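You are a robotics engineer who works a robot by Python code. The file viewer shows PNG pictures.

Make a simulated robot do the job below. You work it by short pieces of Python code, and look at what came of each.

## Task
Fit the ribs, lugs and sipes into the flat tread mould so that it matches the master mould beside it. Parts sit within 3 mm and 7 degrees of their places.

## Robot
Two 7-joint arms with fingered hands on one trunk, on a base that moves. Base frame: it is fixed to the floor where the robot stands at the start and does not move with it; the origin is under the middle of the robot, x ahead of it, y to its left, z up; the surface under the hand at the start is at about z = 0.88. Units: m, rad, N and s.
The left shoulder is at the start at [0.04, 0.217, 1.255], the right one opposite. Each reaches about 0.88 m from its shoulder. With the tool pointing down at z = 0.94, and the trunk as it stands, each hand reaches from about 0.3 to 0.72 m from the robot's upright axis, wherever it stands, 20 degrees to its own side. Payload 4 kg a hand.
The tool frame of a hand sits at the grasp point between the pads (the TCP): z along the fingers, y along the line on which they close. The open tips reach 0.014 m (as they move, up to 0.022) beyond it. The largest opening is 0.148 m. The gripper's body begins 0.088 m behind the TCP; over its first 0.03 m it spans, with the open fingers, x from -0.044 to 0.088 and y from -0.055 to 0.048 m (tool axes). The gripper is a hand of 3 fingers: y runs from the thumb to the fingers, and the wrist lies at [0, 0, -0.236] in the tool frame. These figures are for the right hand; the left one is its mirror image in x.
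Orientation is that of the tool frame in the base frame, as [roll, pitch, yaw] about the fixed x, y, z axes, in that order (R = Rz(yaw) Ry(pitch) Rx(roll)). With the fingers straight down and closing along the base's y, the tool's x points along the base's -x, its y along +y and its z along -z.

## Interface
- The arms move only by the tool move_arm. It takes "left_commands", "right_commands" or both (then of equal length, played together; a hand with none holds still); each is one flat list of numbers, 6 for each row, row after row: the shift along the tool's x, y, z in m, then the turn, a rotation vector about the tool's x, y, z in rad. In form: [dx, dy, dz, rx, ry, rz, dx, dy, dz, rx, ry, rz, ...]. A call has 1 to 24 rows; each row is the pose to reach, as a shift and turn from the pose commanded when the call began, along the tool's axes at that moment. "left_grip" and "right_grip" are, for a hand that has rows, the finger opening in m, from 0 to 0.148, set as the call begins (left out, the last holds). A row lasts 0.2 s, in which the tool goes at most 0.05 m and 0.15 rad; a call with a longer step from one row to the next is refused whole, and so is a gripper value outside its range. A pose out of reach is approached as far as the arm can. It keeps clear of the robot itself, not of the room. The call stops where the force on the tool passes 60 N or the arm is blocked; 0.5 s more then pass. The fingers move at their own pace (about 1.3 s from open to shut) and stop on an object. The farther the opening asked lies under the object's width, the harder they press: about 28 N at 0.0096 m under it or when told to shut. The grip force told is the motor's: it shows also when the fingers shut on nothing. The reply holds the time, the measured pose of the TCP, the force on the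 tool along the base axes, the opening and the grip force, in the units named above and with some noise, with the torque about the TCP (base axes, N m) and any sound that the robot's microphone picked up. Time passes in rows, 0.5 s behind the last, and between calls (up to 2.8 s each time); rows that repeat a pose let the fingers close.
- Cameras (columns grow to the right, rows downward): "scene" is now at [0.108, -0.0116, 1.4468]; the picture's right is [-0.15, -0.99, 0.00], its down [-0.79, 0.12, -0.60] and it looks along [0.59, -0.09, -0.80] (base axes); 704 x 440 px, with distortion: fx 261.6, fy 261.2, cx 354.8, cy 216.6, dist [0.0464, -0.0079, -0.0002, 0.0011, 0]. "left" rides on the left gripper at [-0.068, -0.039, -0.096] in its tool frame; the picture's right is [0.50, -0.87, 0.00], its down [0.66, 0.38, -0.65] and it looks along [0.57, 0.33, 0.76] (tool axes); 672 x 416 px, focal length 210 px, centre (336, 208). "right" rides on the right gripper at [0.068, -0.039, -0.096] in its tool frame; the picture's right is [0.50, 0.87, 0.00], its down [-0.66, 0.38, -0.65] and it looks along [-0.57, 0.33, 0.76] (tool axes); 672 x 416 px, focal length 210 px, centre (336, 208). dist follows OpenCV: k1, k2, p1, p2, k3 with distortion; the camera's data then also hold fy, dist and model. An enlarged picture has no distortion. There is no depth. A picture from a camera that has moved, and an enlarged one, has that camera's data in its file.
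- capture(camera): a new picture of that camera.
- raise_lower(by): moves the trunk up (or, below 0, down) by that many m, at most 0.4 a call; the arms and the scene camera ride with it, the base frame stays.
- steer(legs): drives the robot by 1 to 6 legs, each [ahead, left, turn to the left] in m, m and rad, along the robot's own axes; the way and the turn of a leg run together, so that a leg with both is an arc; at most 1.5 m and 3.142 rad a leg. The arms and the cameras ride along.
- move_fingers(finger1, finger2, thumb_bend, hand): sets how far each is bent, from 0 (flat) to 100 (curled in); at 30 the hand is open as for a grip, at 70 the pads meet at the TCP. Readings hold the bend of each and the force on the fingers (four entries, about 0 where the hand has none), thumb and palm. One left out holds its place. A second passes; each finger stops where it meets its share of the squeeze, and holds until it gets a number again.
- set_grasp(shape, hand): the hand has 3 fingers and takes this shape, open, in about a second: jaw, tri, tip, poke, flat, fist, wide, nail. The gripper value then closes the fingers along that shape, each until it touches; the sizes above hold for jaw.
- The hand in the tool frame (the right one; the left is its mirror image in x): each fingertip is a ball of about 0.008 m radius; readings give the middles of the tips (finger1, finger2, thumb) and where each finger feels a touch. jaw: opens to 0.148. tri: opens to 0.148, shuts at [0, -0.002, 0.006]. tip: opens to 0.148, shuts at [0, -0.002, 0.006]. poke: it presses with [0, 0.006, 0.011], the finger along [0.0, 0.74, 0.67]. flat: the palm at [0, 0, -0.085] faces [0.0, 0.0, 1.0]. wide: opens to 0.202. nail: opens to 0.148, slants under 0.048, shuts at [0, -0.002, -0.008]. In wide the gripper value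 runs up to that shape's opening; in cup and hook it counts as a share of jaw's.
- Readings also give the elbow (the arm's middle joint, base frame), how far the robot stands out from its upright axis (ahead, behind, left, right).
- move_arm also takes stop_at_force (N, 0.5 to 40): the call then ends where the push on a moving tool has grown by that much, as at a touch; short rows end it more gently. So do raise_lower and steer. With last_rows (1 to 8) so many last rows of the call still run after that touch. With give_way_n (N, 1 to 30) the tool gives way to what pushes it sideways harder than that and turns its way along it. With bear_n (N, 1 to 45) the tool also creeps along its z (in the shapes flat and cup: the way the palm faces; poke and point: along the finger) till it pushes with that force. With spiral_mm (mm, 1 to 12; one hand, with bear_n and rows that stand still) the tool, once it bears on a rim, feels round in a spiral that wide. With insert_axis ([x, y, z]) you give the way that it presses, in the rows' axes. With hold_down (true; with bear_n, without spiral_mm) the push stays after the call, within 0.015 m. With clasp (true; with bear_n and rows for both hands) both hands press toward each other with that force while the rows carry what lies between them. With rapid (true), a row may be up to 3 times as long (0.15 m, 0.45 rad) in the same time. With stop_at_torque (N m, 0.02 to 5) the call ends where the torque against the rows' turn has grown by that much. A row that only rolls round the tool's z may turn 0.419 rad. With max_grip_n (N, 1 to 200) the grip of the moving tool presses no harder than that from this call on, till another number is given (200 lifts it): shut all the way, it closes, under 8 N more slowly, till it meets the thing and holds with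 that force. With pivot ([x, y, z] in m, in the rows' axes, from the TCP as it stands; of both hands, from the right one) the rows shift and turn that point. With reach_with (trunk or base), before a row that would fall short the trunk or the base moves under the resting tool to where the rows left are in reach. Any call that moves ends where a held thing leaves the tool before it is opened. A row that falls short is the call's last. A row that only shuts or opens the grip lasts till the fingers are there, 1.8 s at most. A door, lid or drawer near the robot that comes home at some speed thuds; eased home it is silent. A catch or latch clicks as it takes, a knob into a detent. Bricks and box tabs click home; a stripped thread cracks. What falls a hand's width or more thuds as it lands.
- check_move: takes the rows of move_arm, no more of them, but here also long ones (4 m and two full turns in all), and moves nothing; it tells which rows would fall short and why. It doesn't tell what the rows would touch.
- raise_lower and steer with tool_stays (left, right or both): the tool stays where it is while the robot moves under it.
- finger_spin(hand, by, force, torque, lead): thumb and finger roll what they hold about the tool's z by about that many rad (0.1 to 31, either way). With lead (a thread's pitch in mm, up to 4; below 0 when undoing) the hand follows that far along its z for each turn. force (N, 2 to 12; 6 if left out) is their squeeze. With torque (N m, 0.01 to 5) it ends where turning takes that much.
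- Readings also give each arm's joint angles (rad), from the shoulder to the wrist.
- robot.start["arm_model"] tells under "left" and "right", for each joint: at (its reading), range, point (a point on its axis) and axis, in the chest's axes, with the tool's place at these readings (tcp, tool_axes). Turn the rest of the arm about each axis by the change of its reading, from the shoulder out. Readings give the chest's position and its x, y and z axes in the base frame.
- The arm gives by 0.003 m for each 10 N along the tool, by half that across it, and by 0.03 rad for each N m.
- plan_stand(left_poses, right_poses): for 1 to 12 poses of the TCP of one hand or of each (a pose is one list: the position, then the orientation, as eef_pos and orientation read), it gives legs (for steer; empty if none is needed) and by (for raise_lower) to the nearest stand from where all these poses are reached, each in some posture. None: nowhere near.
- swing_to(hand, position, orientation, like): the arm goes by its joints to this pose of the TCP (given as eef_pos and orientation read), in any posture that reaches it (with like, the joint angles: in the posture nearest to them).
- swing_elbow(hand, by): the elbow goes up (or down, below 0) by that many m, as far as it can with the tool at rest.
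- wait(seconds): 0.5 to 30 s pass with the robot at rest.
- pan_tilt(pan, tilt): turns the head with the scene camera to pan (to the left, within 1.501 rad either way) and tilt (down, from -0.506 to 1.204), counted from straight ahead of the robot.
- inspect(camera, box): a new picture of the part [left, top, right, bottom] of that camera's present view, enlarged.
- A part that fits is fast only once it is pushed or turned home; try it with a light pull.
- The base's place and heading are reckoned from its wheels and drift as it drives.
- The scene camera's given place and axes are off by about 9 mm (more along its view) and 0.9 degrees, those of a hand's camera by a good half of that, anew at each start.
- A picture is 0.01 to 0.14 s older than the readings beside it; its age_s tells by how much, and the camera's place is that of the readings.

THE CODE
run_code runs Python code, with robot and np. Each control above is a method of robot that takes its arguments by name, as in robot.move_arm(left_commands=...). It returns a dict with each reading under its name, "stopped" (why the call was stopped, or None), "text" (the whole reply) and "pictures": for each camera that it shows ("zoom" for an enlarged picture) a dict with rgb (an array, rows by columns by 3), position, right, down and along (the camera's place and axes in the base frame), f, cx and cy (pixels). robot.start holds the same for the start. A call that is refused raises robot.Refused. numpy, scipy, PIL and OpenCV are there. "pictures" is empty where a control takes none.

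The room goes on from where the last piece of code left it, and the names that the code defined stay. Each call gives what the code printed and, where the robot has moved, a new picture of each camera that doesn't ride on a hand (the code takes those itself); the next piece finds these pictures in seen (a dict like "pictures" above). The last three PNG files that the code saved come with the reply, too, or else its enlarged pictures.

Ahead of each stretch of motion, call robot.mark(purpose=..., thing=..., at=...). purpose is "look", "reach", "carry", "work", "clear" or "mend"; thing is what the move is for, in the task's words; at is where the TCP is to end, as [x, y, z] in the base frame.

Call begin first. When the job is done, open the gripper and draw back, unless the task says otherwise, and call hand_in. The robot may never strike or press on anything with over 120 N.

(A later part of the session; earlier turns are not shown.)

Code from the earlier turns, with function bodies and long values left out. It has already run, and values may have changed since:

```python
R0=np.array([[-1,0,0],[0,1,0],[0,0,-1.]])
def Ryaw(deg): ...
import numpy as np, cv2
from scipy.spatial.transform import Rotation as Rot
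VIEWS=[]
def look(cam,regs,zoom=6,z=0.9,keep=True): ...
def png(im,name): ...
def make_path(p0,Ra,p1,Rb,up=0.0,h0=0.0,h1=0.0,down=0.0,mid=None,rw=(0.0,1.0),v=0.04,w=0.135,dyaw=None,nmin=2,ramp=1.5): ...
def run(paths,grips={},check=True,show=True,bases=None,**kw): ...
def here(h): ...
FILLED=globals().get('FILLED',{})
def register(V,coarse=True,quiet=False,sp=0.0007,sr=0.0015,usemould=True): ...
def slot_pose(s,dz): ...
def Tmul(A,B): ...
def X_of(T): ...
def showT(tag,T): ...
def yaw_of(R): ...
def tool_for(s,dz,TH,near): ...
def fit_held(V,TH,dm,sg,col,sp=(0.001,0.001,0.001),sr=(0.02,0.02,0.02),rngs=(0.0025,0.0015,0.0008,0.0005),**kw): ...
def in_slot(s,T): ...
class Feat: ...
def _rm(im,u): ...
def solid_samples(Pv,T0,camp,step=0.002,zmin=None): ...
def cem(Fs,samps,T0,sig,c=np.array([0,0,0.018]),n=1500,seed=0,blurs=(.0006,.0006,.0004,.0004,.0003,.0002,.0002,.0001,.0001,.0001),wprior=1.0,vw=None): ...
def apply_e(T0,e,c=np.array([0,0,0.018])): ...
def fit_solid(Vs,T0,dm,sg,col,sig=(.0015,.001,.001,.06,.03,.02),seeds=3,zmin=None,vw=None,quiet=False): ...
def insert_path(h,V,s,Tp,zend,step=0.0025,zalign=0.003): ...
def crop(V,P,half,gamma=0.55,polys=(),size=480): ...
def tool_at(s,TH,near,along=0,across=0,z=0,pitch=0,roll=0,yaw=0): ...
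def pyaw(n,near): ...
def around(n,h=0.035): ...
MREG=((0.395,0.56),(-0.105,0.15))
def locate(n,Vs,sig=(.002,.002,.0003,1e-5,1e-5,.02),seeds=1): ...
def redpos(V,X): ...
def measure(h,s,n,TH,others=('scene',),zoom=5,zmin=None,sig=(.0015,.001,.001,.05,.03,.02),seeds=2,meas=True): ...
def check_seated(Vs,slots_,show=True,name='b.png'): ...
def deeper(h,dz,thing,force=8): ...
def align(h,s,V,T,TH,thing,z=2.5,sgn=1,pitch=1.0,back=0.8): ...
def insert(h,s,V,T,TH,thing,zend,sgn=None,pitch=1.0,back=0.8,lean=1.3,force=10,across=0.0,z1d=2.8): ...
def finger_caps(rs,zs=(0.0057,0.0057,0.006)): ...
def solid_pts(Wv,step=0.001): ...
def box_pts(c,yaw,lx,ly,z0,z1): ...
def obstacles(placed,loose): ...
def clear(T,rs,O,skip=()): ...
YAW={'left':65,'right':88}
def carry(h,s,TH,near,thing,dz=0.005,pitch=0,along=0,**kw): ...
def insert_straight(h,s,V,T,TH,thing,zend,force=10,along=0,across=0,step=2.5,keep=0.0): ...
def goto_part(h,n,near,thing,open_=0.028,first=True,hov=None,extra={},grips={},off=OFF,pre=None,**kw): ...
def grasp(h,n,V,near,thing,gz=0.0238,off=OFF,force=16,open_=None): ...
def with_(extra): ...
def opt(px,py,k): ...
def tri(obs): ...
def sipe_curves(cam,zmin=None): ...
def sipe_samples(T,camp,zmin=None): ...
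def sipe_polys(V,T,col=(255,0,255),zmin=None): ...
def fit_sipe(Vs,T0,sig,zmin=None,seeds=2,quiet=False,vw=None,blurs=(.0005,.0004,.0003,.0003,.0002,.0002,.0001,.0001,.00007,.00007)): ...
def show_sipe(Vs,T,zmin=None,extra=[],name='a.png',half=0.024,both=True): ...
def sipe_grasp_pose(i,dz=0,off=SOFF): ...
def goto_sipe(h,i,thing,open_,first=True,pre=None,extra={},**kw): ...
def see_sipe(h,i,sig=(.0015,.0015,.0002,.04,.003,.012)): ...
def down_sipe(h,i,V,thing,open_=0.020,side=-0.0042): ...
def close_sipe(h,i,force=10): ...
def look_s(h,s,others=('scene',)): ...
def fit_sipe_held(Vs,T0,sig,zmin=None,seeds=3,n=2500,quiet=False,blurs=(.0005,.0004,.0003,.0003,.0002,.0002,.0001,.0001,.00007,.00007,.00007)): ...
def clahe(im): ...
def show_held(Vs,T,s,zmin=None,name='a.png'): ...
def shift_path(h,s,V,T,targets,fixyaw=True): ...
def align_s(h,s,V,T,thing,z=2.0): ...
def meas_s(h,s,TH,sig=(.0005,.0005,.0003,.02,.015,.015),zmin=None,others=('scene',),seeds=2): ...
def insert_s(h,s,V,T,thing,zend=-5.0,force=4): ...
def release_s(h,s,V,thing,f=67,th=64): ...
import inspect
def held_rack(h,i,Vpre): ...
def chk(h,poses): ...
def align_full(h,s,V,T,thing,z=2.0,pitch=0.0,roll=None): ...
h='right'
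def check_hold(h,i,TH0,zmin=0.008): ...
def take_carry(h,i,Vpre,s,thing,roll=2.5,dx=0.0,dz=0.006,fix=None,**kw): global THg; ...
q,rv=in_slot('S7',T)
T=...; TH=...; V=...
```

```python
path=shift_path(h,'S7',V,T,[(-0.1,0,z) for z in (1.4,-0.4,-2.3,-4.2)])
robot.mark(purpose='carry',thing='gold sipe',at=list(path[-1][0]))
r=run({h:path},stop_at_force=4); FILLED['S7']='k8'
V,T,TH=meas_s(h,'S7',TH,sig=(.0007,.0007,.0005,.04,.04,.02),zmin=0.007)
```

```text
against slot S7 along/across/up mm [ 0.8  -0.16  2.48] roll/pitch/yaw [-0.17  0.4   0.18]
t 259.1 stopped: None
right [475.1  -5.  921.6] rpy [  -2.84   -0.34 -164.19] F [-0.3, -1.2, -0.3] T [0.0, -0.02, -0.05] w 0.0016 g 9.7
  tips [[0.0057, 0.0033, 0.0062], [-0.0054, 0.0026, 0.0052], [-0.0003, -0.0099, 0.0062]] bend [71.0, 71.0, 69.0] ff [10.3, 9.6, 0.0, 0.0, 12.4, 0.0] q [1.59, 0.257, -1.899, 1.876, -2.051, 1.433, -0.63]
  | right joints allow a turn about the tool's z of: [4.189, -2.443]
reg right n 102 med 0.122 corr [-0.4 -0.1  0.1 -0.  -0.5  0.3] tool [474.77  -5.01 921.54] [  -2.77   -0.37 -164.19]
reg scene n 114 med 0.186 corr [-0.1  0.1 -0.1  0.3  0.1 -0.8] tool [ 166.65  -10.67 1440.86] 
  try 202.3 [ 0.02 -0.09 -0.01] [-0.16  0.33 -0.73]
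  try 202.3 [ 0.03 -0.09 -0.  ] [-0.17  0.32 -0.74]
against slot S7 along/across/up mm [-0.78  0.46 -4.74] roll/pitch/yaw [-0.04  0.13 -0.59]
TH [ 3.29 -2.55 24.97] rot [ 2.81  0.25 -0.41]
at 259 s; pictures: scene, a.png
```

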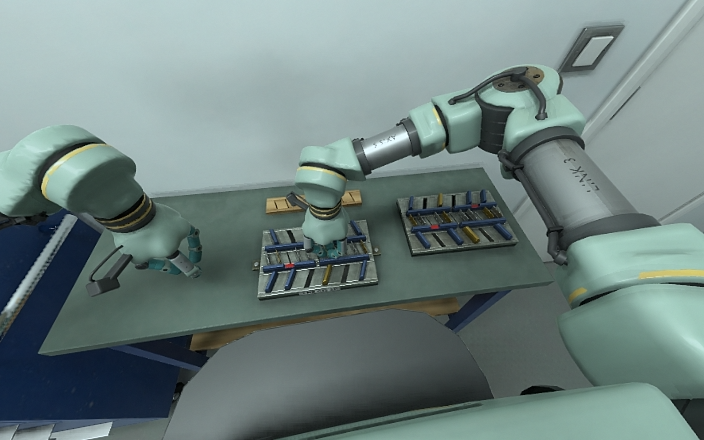

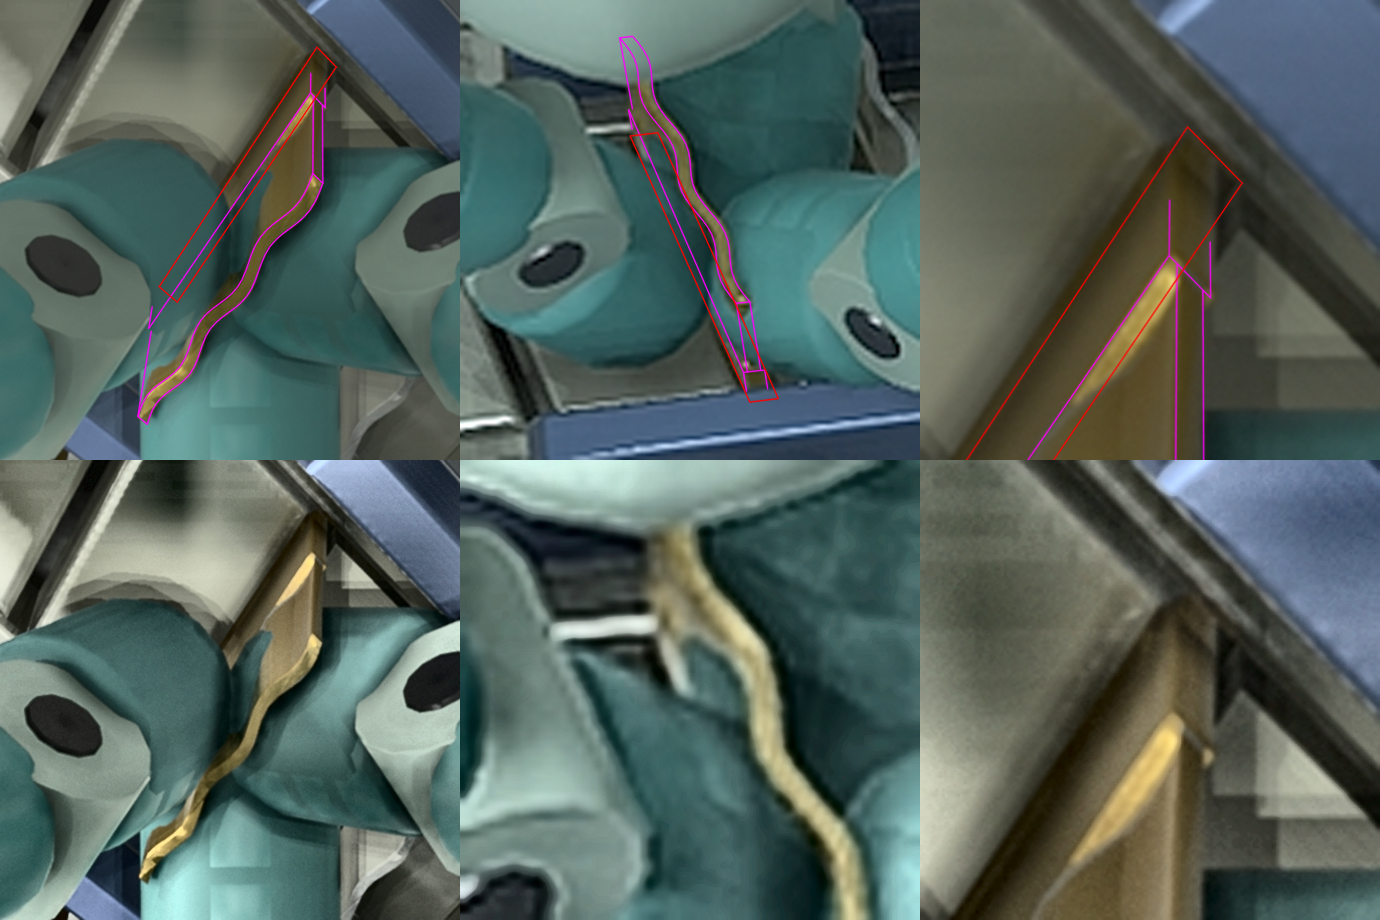

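```python
V,T=release_s(h,'S7',V,'gold sipe',f=67.5)
```

```text
t 260.4 stopped: None
right [474.3  -4.  920.8] rpy [  -2.84   -0.23 -164.13] F [-0.7, -1.1, 1.3] T [-0.03, 0.01, 0.01] w 0.0118 g 0.2
  tips [[0.0112, 0.006, 0.0059], [-0.0111, 0.0068, 0.0062], [-0.0005, -0.0197, 0.0068]] bend [68.0, 68.0, 65.0] ff [1.3, 1.0, 0.0, 0.0, 0.0, 0.0] q [1.592, 0.257, -1.899, 1.878, -2.051, 1.433, -0.632]
  touch [[0.0249, 0.0132, 0.0017], [-0.0255, 0.009, 0.0031], None]
reg right n 77 med 0.117 corr [ 0.1 -1.   0.  -0.4  0.3  0.5] tool [474.46  -5.39 921.31] [  -2.77   -0.24 -164.11]
reg scene n 111 med 0.160 corr [-0.   0.1 -0.2  0.3  0.1 -0.9] tool [ 166.19  -10.47 1440.85] 
  try 205.4 [ 0.16  0.83 -1.22] [-4.63 -0.06 -0.4 ]
  try 205.2 [ 0.14  0.82 -1.24] [-4.67 -0.09 -0.39]
against slot S7 along/across/up mm [ 0.17 -0.79 -9.16] roll/pitch/yaw [-4.63 -0.06 -0.4 ]
at 260 s; pictures: scene, a.png
```

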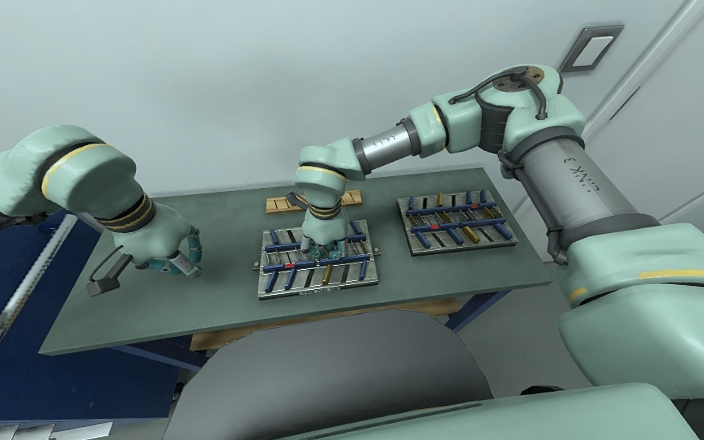

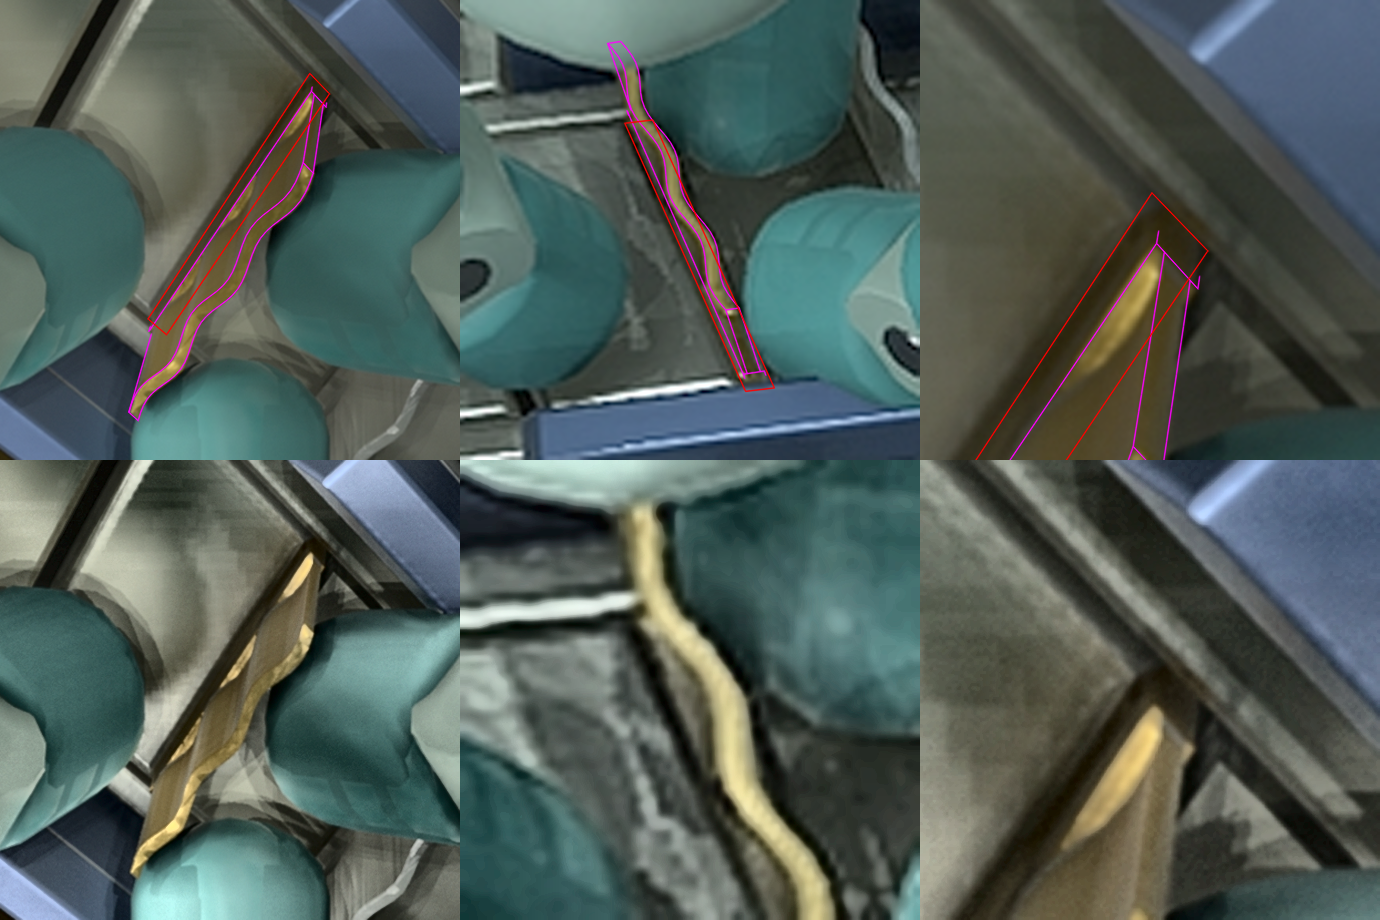

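```python
UM=look('scene',[((0.43,0.66),(-0.50,-0.17))],zoom=6); UM.d=VIEWS[-2].d.copy() if VIEWS[-2].cam=='scene' else UM.d
p1=np.array([0.49,-0.075,1.0]); R1=Ryaw(193)
path=make_path(*here('right'),p1,R1,up=0.02,h0=0.03,rw=(0.25,1.0),v=0.03)
for p,R in path: print(np.round(p*1e3,1),np.round(Rot.from_matrix(R@R0.T).as_euler('xyz',degrees=True),1))
robot.mark(purpose='clear',thing='gold sipe',at=list(p1)); YAW['right']=193
r=run({'right':path},{'left':None})
VR=look('right',[MREG],zoom=6); register(VR)
VL=look('left',[MREG],zoom=6); register(VL)
VS=look('scene',[MREG],zoom=6); register(VS)
png(np.vstack([VR.raw['rgb'],VL.raw['rgb']]),'a.png')
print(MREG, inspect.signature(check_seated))
```

```text
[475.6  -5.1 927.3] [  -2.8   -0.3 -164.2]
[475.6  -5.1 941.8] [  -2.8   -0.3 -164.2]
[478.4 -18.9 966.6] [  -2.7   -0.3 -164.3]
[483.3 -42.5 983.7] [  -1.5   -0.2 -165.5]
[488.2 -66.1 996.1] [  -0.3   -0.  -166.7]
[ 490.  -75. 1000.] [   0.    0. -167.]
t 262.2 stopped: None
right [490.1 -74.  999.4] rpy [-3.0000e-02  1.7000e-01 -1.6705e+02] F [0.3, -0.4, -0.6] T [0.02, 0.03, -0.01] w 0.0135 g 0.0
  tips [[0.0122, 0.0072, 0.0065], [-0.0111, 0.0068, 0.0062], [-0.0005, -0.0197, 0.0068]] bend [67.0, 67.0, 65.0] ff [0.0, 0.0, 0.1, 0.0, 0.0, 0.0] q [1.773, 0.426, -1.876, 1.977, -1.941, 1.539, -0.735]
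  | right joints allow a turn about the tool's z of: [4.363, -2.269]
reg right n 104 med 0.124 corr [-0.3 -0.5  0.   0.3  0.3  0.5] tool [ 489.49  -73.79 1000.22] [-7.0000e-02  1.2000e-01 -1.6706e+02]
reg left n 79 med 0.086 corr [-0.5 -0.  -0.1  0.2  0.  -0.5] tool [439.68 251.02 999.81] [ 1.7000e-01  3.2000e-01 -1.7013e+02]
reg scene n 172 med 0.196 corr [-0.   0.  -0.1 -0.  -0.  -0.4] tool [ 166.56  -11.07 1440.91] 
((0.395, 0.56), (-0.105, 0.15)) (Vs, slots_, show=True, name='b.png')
at 262 s; pictures: scene, a.png
```

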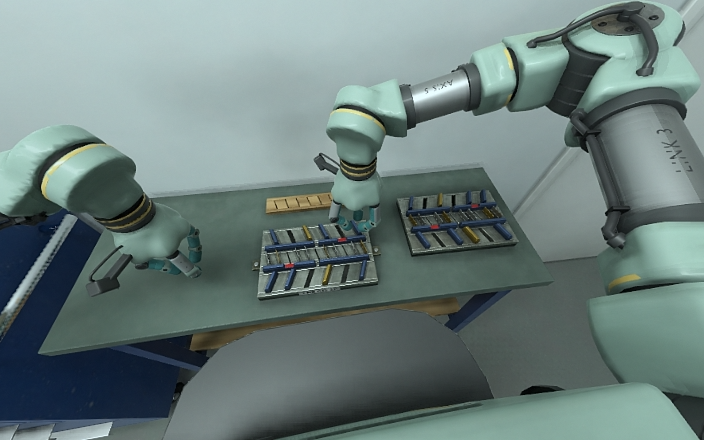

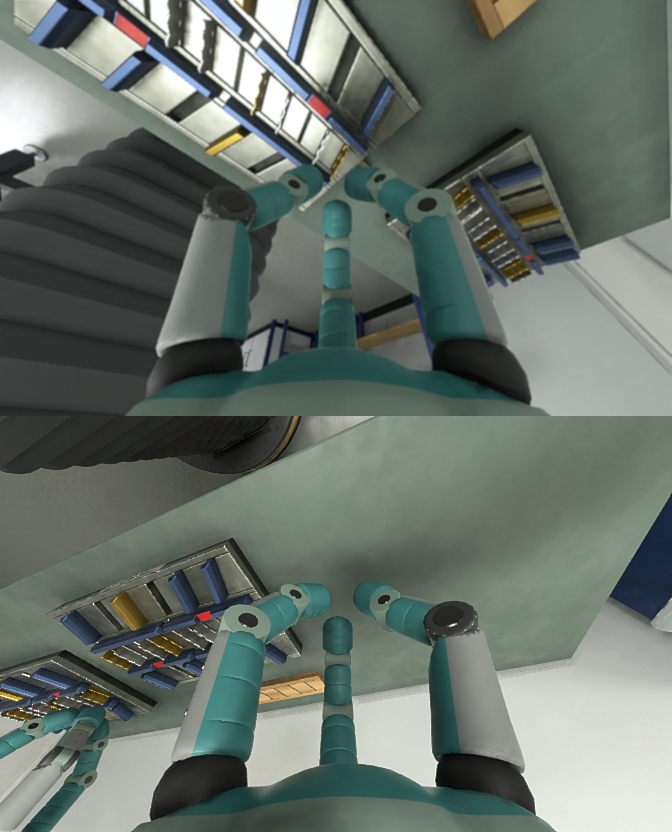

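```python
SL=['S1','S2','S4','S5','S7','S8','S10','S11']; FIN={}
tiles=[]
for s in SL:
    T0=slot_pose(s,-0.0092)
    Vs=[VS,VR] if s not in('S1',) else [VS,VR]
    try:
        T=fit_sipe(Vs,T0,(.0006,.0012,.001,.05,.01,.01),zmin=0.012,seeds=2,quiet=True)
    except Exception as e:
        print(s,'err',e); Vs=[VS]; T=fit_sipe(Vs,T0,(.0006,.0012,.001,.05,.01,.01),zmin=0.012,seeds=2,quiet=True)
    FIN[s]=T; in_slot(s,T); c=T[0]+T[1][:,2]*0.017
    col=[]
    for v in (VS,VR):
        try: col.append(crop(v,c,0.024,gamma=0.8,polys=sipe_polys(v,T,zmin=0.010),size=400))
        except Exception as e: col.append(np.zeros((400,400,3),np.uint8))
    tiles.append(np.vstack(col))
png(np.hstack(tiles[:4]),'a.png'); png(np.hstack(tiles[4:]),'b.png')
```

```text
against slot S1 along/across/up mm [-0.03  1.04 -9.29] roll/pitch/yaw [ 0.81 -0.26 -0.77]
against slot S2 along/across/up mm [ 0.03  2.17 -9.13] roll/pitch/yaw [ 5.27 -0.05 -0.81]
against slot S4 along/across/up mm [ 0.43  0.36 -8.21] roll/pitch/yaw [ 0.92 -0.19 -1.04]
against slot S5 along/across/up mm [ 0.31  0.47 -8.38] roll/pitch/yaw [ 0.95 -0.15 -0.63]
against slot S7 along/across/up mm [ 0.08  0.12 -8.52] roll/pitch/yaw [-3.48 -0.33 -0.58]
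against slot S8 along/across/up mm [-0.29  0.4  -8.73] roll/pitch/yaw [0.79 0.01 0.09]
against slot S10 along/across/up mm [-0.44 -0.3  -9.04] roll/pitch/yaw [-4.17 -0.11 -0.65]
against slot S11 along/across/up mm [-0.57 -0.24 -9.09] roll/pitch/yaw [ 0.83 -0.1  -0.3 ]
at 262 s; pictures: a.png, b.png
```

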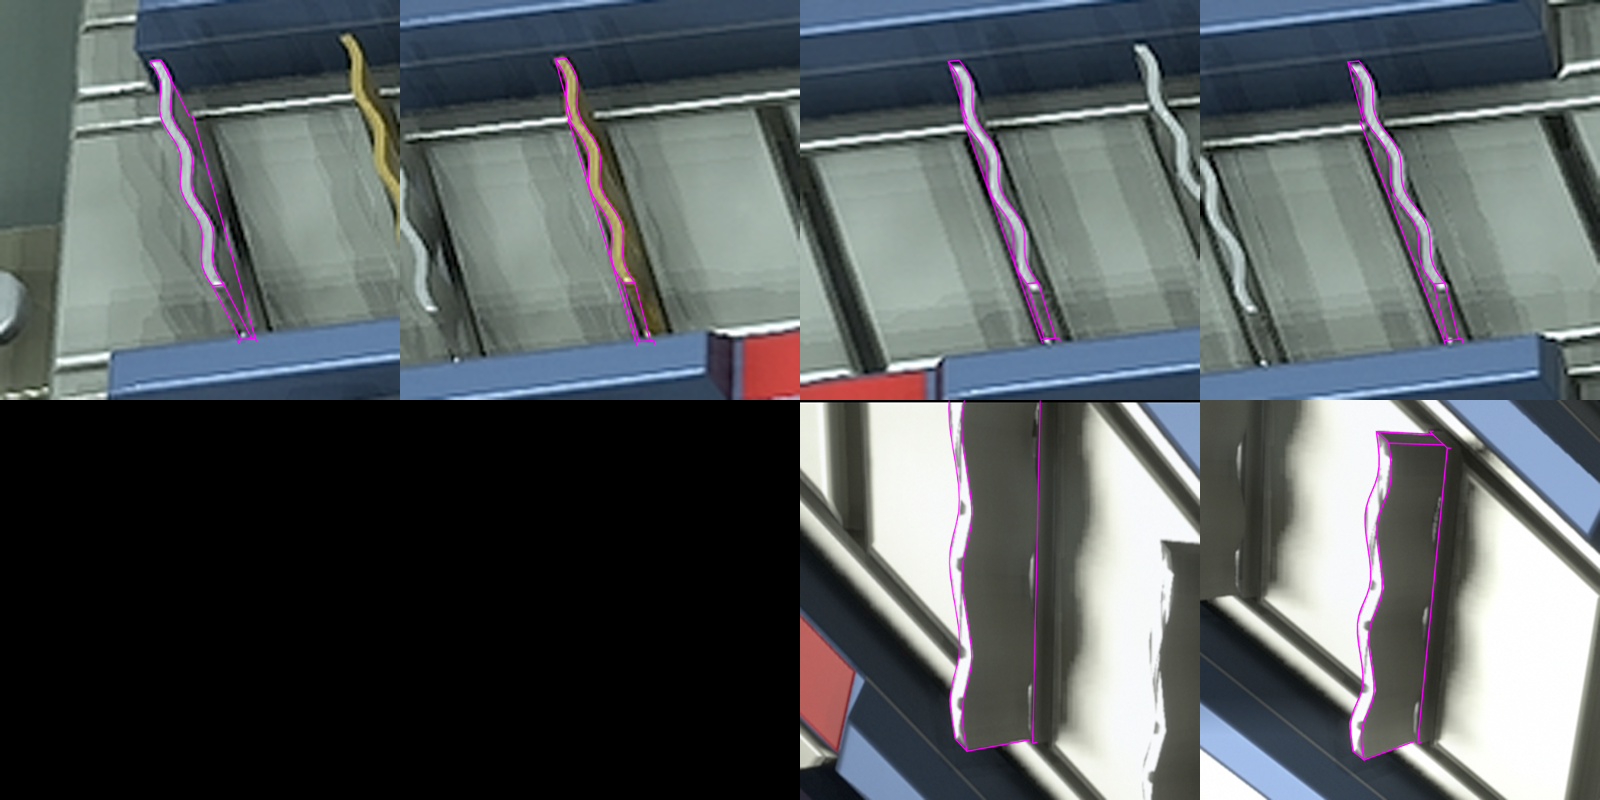

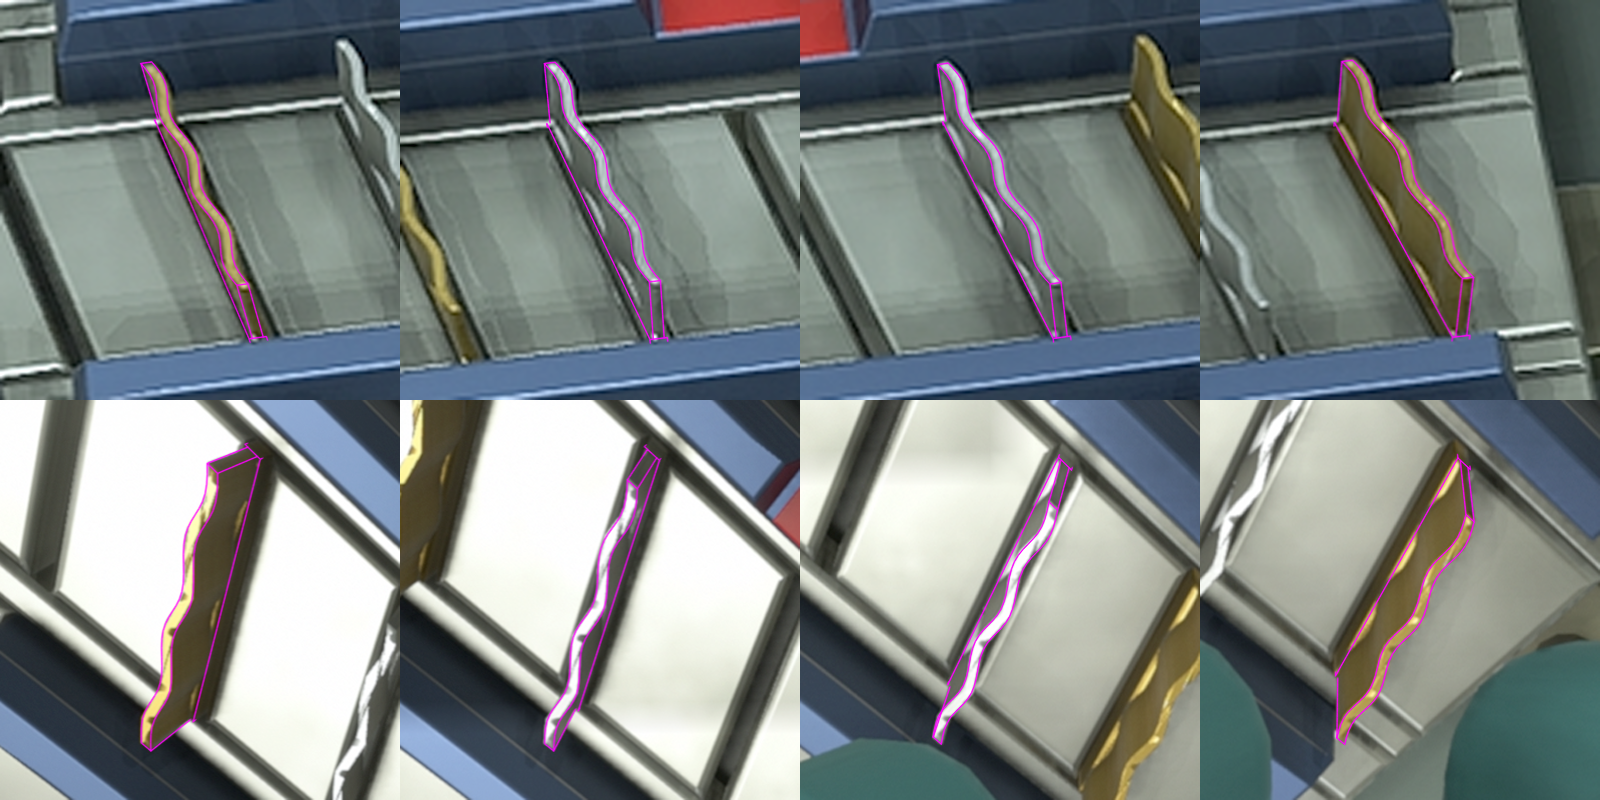

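```python
check_seated([VS],['RFL','RFR','RNL','RNR'],name='a.png')
check_seated([VS],['F1','F3','F4','N1'],name='b.png')
check_seated([VS],['N2','N4','N6','F6'],name='c.png')
```

```text
against slot RFL along/across/up mm [-0.08  1.27 -9.22] roll/pitch/yaw [ 1.57 -0.45  0.29]
against slot RFR along/across/up mm [-0.36  1.64 -8.64] roll/pitch/yaw [ 1.48  0.1  -0.1 ]
against slot RNL along/across/up mm [-0.07  0.82 -9.31] roll/pitch/yaw [ 2.1  -0.21  0.16]
against slot RNR along/across/up mm [ 0.37  1.43 -9.09] roll/pitch/yaw [ 2.61 -0.22  0.14]
against slot F1 along/across/up mm [-0.41  0.03 -9.2 ] roll/pitch/yaw [0.08 2.16 0.08]
against slot F3 along/across/up mm [ 0.14  0.04 -9.51] roll/pitch/yaw [-0.34 -0.52  0.16]
against slot F4 along/across/up mm [-0.23 -0.09 -9.11] roll/pitch/yaw [-0.58  1.38  0.02]
against slot N1 along/across/up mm [-0.13  0.12 -9.19] roll/pitch/yaw [-0.22  0.26 -0.06]
against slot N2 along/across/up mm [ 0.21 -0.06 -8.99] roll/pitch/yaw [ 0.09  0.39 -0.13]
against slot N4 along/across/up mm [-0.07  0.42 -9.59] roll/pitch/yaw [ 0.23  0.26 -0.02]
against slot N6 along/across/up mm [ 0.07  0.82 -8.96] roll/pitch/yaw [ 1.87  0.15 -0.8 ]
against slot F6 along/across/up mm [ 0.36 -0.21 -9.09] roll/pitch/yaw [-0.6  -0.97  0.1 ]
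at 262 s; pictures: a.png, b.png, c.png
```

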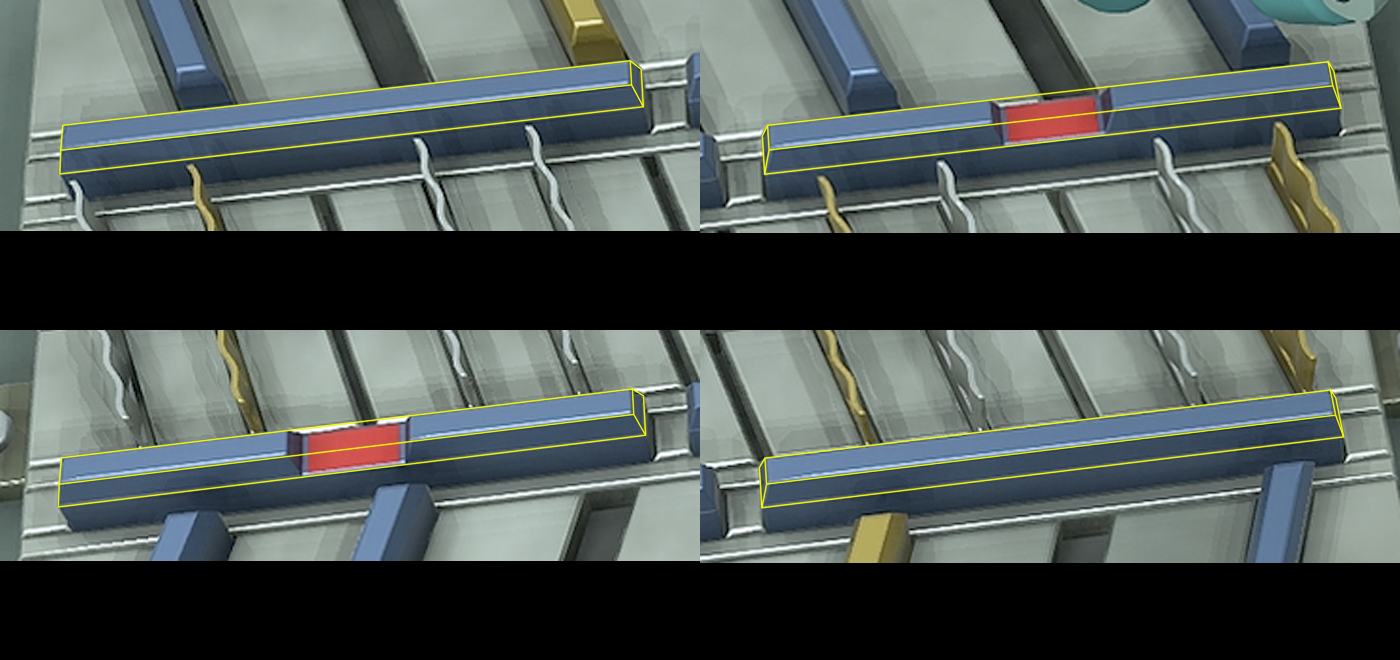

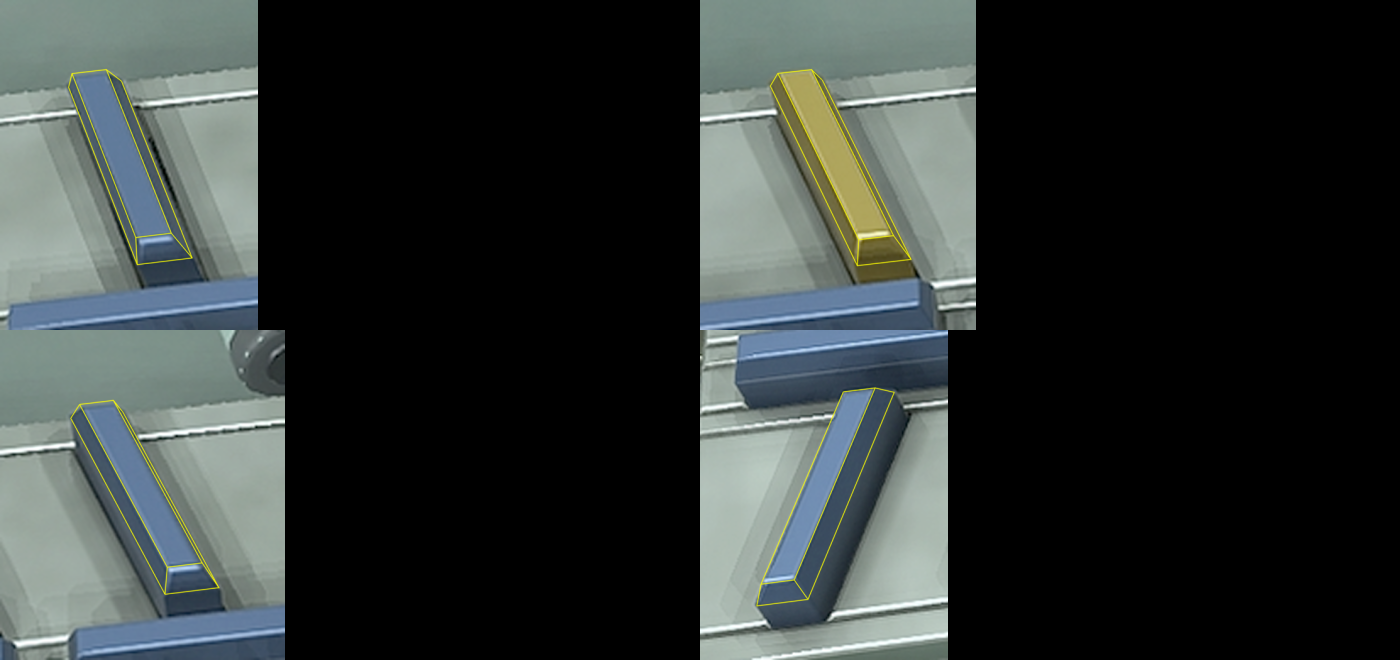

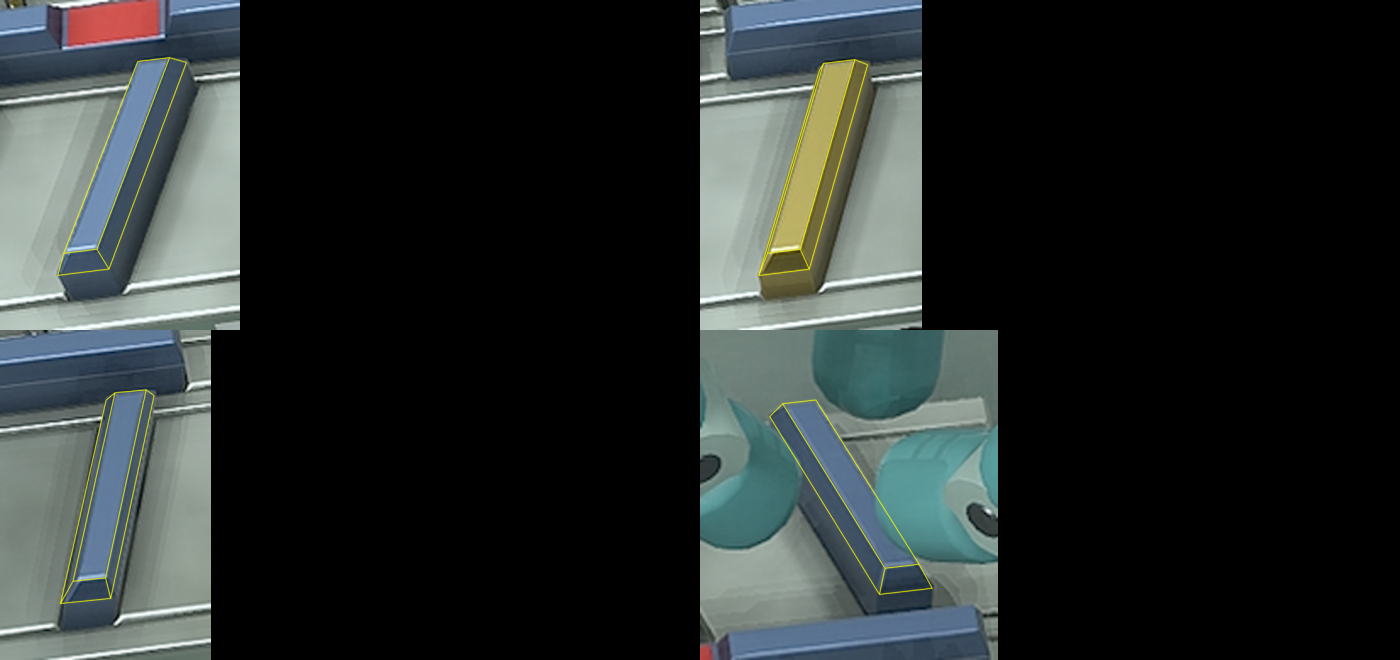

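```python
pr=np.array([0.47,-0.24,1.06]); pl=np.array([0.43,0.27,1.05])
pathR=make_path(*here('right'),pr,Ryaw(188),v=0.04); n=len(pathR)
pL,RL=here('left'); us=np.linspace(0,1,n+1)[1:]; us=us*us*(3-2*us)
pathL=[(pL+(pl-pL)*u,RL) for u in us]
chk('right',pathR[-2:]); chk('left',pathL[-1:])
robot.mark(purpose='clear',thing='tread mould',at=list(pr))
r=run({'right':pathR,'left':pathL},{'right':0.12,'left':0.12})
VR2=look('right',[MREG],zoom=6); register(VR2)
VL2=look('left',[MREG],zoom=6); register(VL2)
VS2=look('scene',[MREG],zoom=6); register(VS2)
png(np.vstack([VR2.raw['rgb'],VL2.raw['rgb']]),'a.png')
check_seated([VS2,VL2],['F1','F3','N1','N2'],name='b.png')
```

```text
every row is in reach
right fingertips at the last pose, as now bent (base frame): [[0.481, -0.245, 1.053], [0.458, -0.247, 1.053], [0.466, -0.221, 1.053]]
every row is in reach
left fingertips at the last pose, as now bent (base frame): [[0.419, 0.261, 1.044], [0.442, 0.265, 1.044], [0.427, 0.288, 1.044]]
t 264.9 stopped: None
right [ 469.9 -240.2 1058.4] rpy [ 3.0000e-02  2.3000e-01 -1.7227e+02] F [0.2, 0.2, 0.0] T [-0.01, -0.01, -0.03] w 0.1167 g 0.0
  tips [[0.0589, 0.0346, 0.0067], [-0.0586, 0.0336, 0.0058], [-0.0002, -0.0684, 0.0062]] bend [38.0, 38.0, 39.0] ff [0.1, 0.0, 0.1, 0.0, 0.0, 0.0] q [1.988, 0.892, -1.953, 2.142, -1.887, 1.663, -1.025]
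left [ 429.3  271.  1050.2] rpy [ 1.5000e-01  3.4000e-01 -1.7009e+02] F [-0.1, -0.1, -0.3] T [-0.03, 0.03, 0.0] w 0.1187 g 0.0
  tips [[-0.059, 0.0343, 0.0058], [0.0591, 0.0338, 0.0059], [0.0001, -0.0684, 0.0059]] bend [38.0, 38.0, 38.0] ff [0.0, 0.0, 0.1, 0.1, 0.0, 0.0] q [1.484, 1.052, -1.312, 2.288, -2.238, 2.15, 2.234]
  | left joints allow a turn about the tool's z of: [5.411, -1.222]
  | right joints allow a turn about the tool's z of: [4.712, -1.92]
reg right n 0 med 0.000 corr [0. 0. 0. 0. 0. 0.] tool [ 469.8  -240.09 1059.48] [ 6.0000e-02  1.5000e-01 -1.7224e+02]
reg left n 63 med 0.080 corr [-0.2 -0.1 -0.1  0.4 -0.2 -0.7] tool [ 428.93  270.66 1049.92] [ 1.5000e-01  3.9000e-01 -1.7012e+02]
reg scene n 170 med 0.178 corr [-0.1 -0.   0.1  0.1  0.1 -0.2] tool [ 165.86  -12.22 1441.2 ] 
against slot F1 along/across/up mm [ 0.07 -0.09 -9.61] roll/pitch/yaw [-0.25 -0.02  0.32]
against slot F3 along/across/up mm [ 0.39 -0.34 -9.45] roll/pitch/yaw [-1.32 -0.01  0.35]
against slot N1 along/across/up mm [ 0.24  0.6  -9.69] roll/pitch/yaw [ 0.45 -0.12 -0.15]
against slot N2 along/across/up mm [ 0.22 -0.15 -8.96] roll/pitch/yaw [ 0.05  0.26 -0.21]
at 265 s; pictures: scene, a.png, b.png
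```

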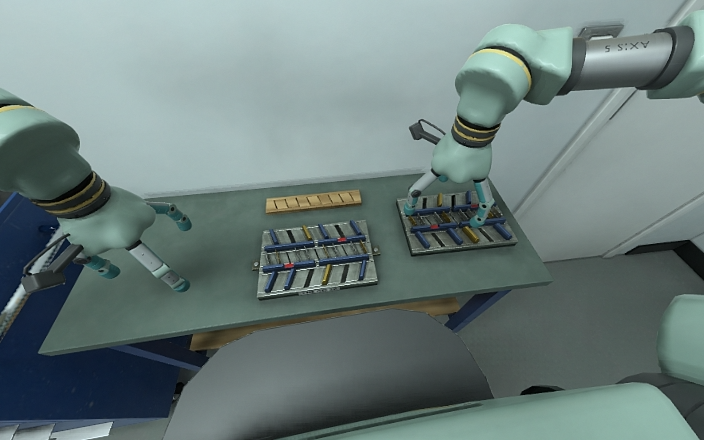

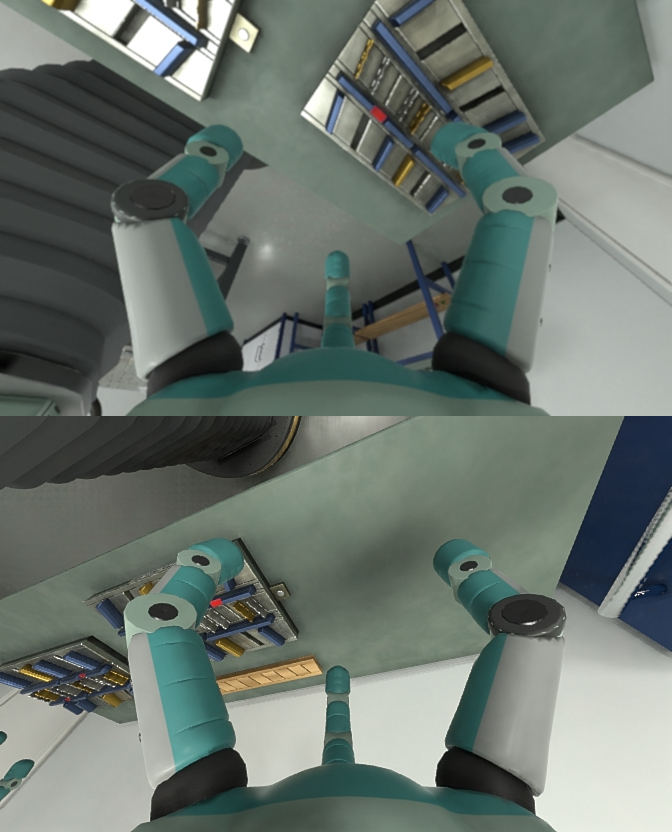

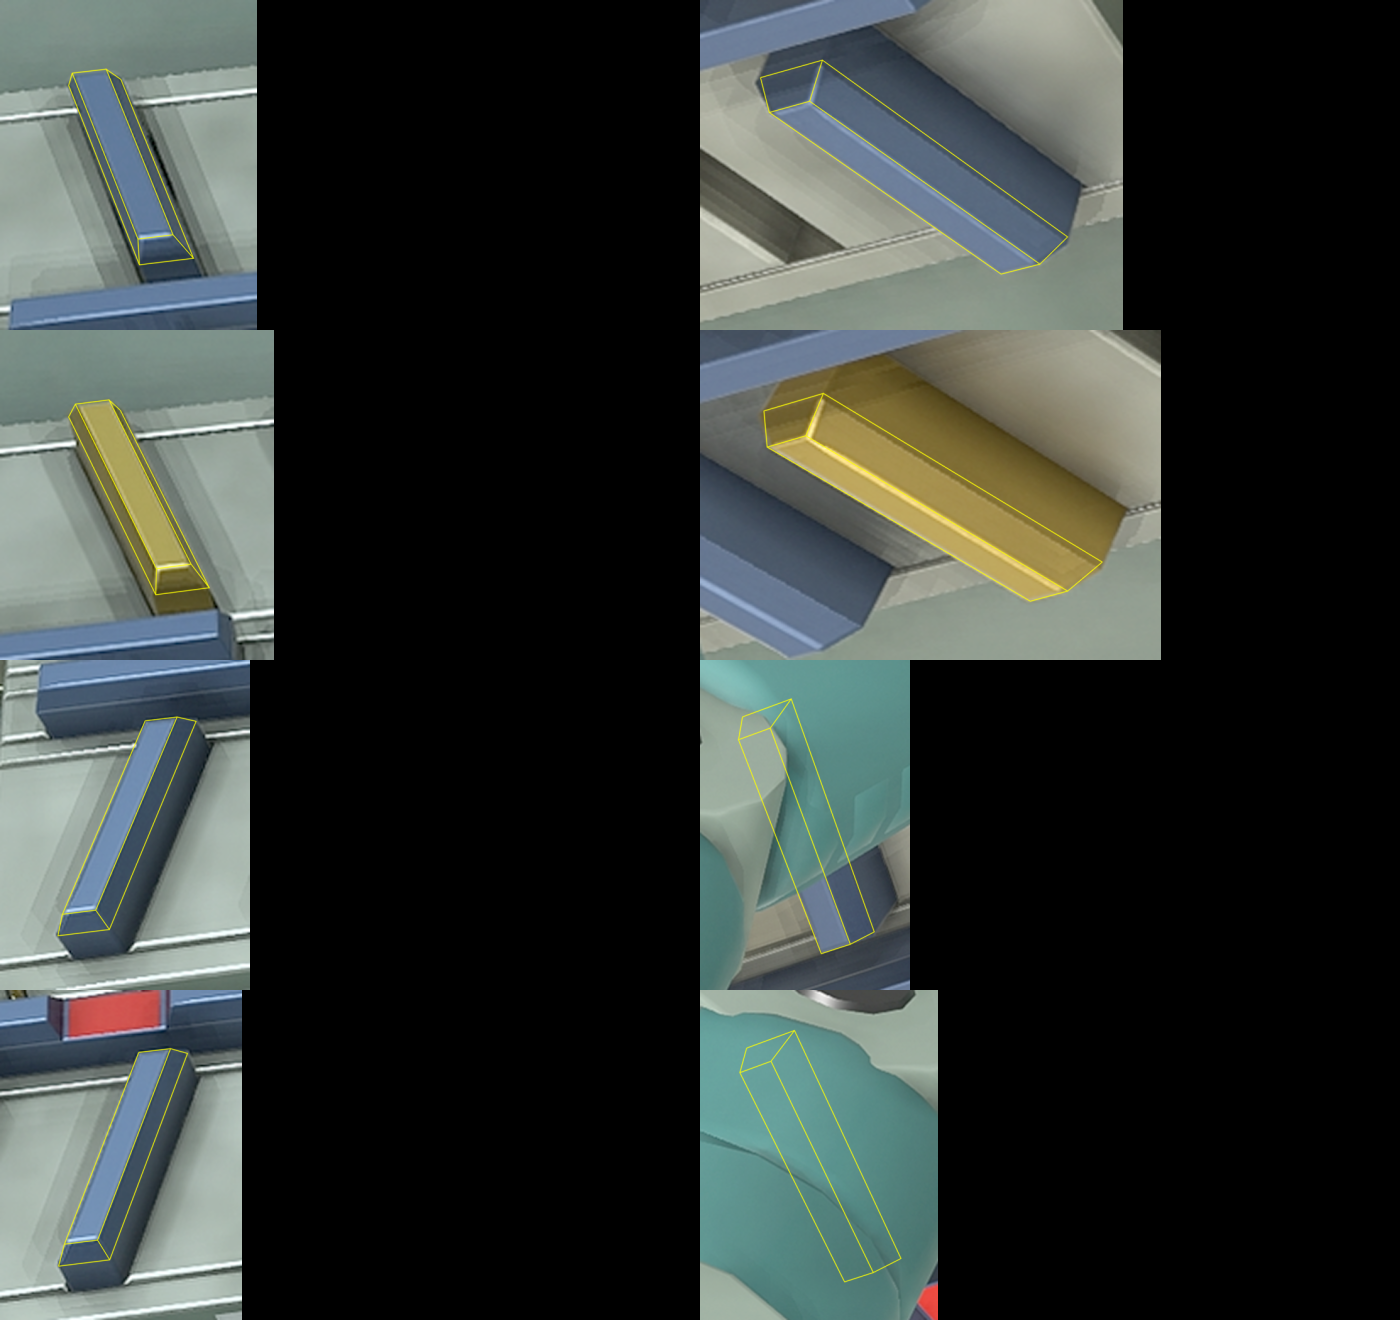

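```python
UM.d=VS.d.copy()
a=VS2.ortho((0.38,0.58),(-0.125,0.165),0.913,0.0003)
b=UM.ortho((0.435,0.635),(-0.485,-0.195),0.913,0.0003)
png(np.vstack([a,b[::-1,::-1]]),'a.png')
tiles=[]
for s in ['S1','S2','S4','S5']:
    T=fit_sipe([VS2,VL2],slot_pose(s,-0.0092),(.0006,.0012,.001,.05,.01,.01),zmin=0.012,seeds=3,quiet=True); in_slot(s,T); c=T[0]+T[1][:,2]*0.017
    tiles.append(np.vstack([crop(v,c,0.024,gamma=0.8,polys=sipe_polys(v,T,zmin=0.010),size=400) for v in (VS2,VL2)]))
png(np.hstack(tiles),'b.png')
check_seated([VS,VR],['RFR','RNR','F4','N4'],show=False)
check_seated([VS2,VL2],['RFL','RNL'],show=False)
```

```text
against slot S1 along/across/up mm [ 0.33  0.33 -9.64] roll/pitch/yaw [-0.97 -0.36 -0.58]
against slot S2 along/across/up mm [ 0.56  1.52 -9.53] roll/pitch/yaw [ 3.54 -0.18 -1.02]
against slot S4 along/across/up mm [ 0.71 -0.91 -9.49] roll/pitch/yaw [-1.86 -0.58 -0.59]
against slot S5 along/across/up mm [ 0.86 -2.88 -9.47] roll/pitch/yaw [-6.19 -0.78  0.  ]
against slot RFR along/across/up mm [-0.31  0.65 -9.29] roll/pitch/yaw [ 0.05  0.07 -0.06]
against slot RNR along/across/up mm [ 0.65 -0.45 -9.25] roll/pitch/yaw [-1.12  0.05 -0.01]
against slot F4 along/across/up mm [-0.78  0.56 -7.86] roll/pitch/yaw [ 0.35  1.31 -0.09]
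against slot N4 along/across/up mm [-0.25  0.36 -8.87] roll/pitch/yaw [ 0.01 -0.44 -0.01]
against slot RFL along/across/up mm [-0.05  0.23 -9.39] roll/pitch/yaw [ 0.09  0.13 -0.12]
against slot RNL along/across/up mm [  0.41  -0.41 -10.77] roll/pitch/yaw [ 1.36 -0.59  0.16]
at 265 s; pictures: a.png, b.png
```

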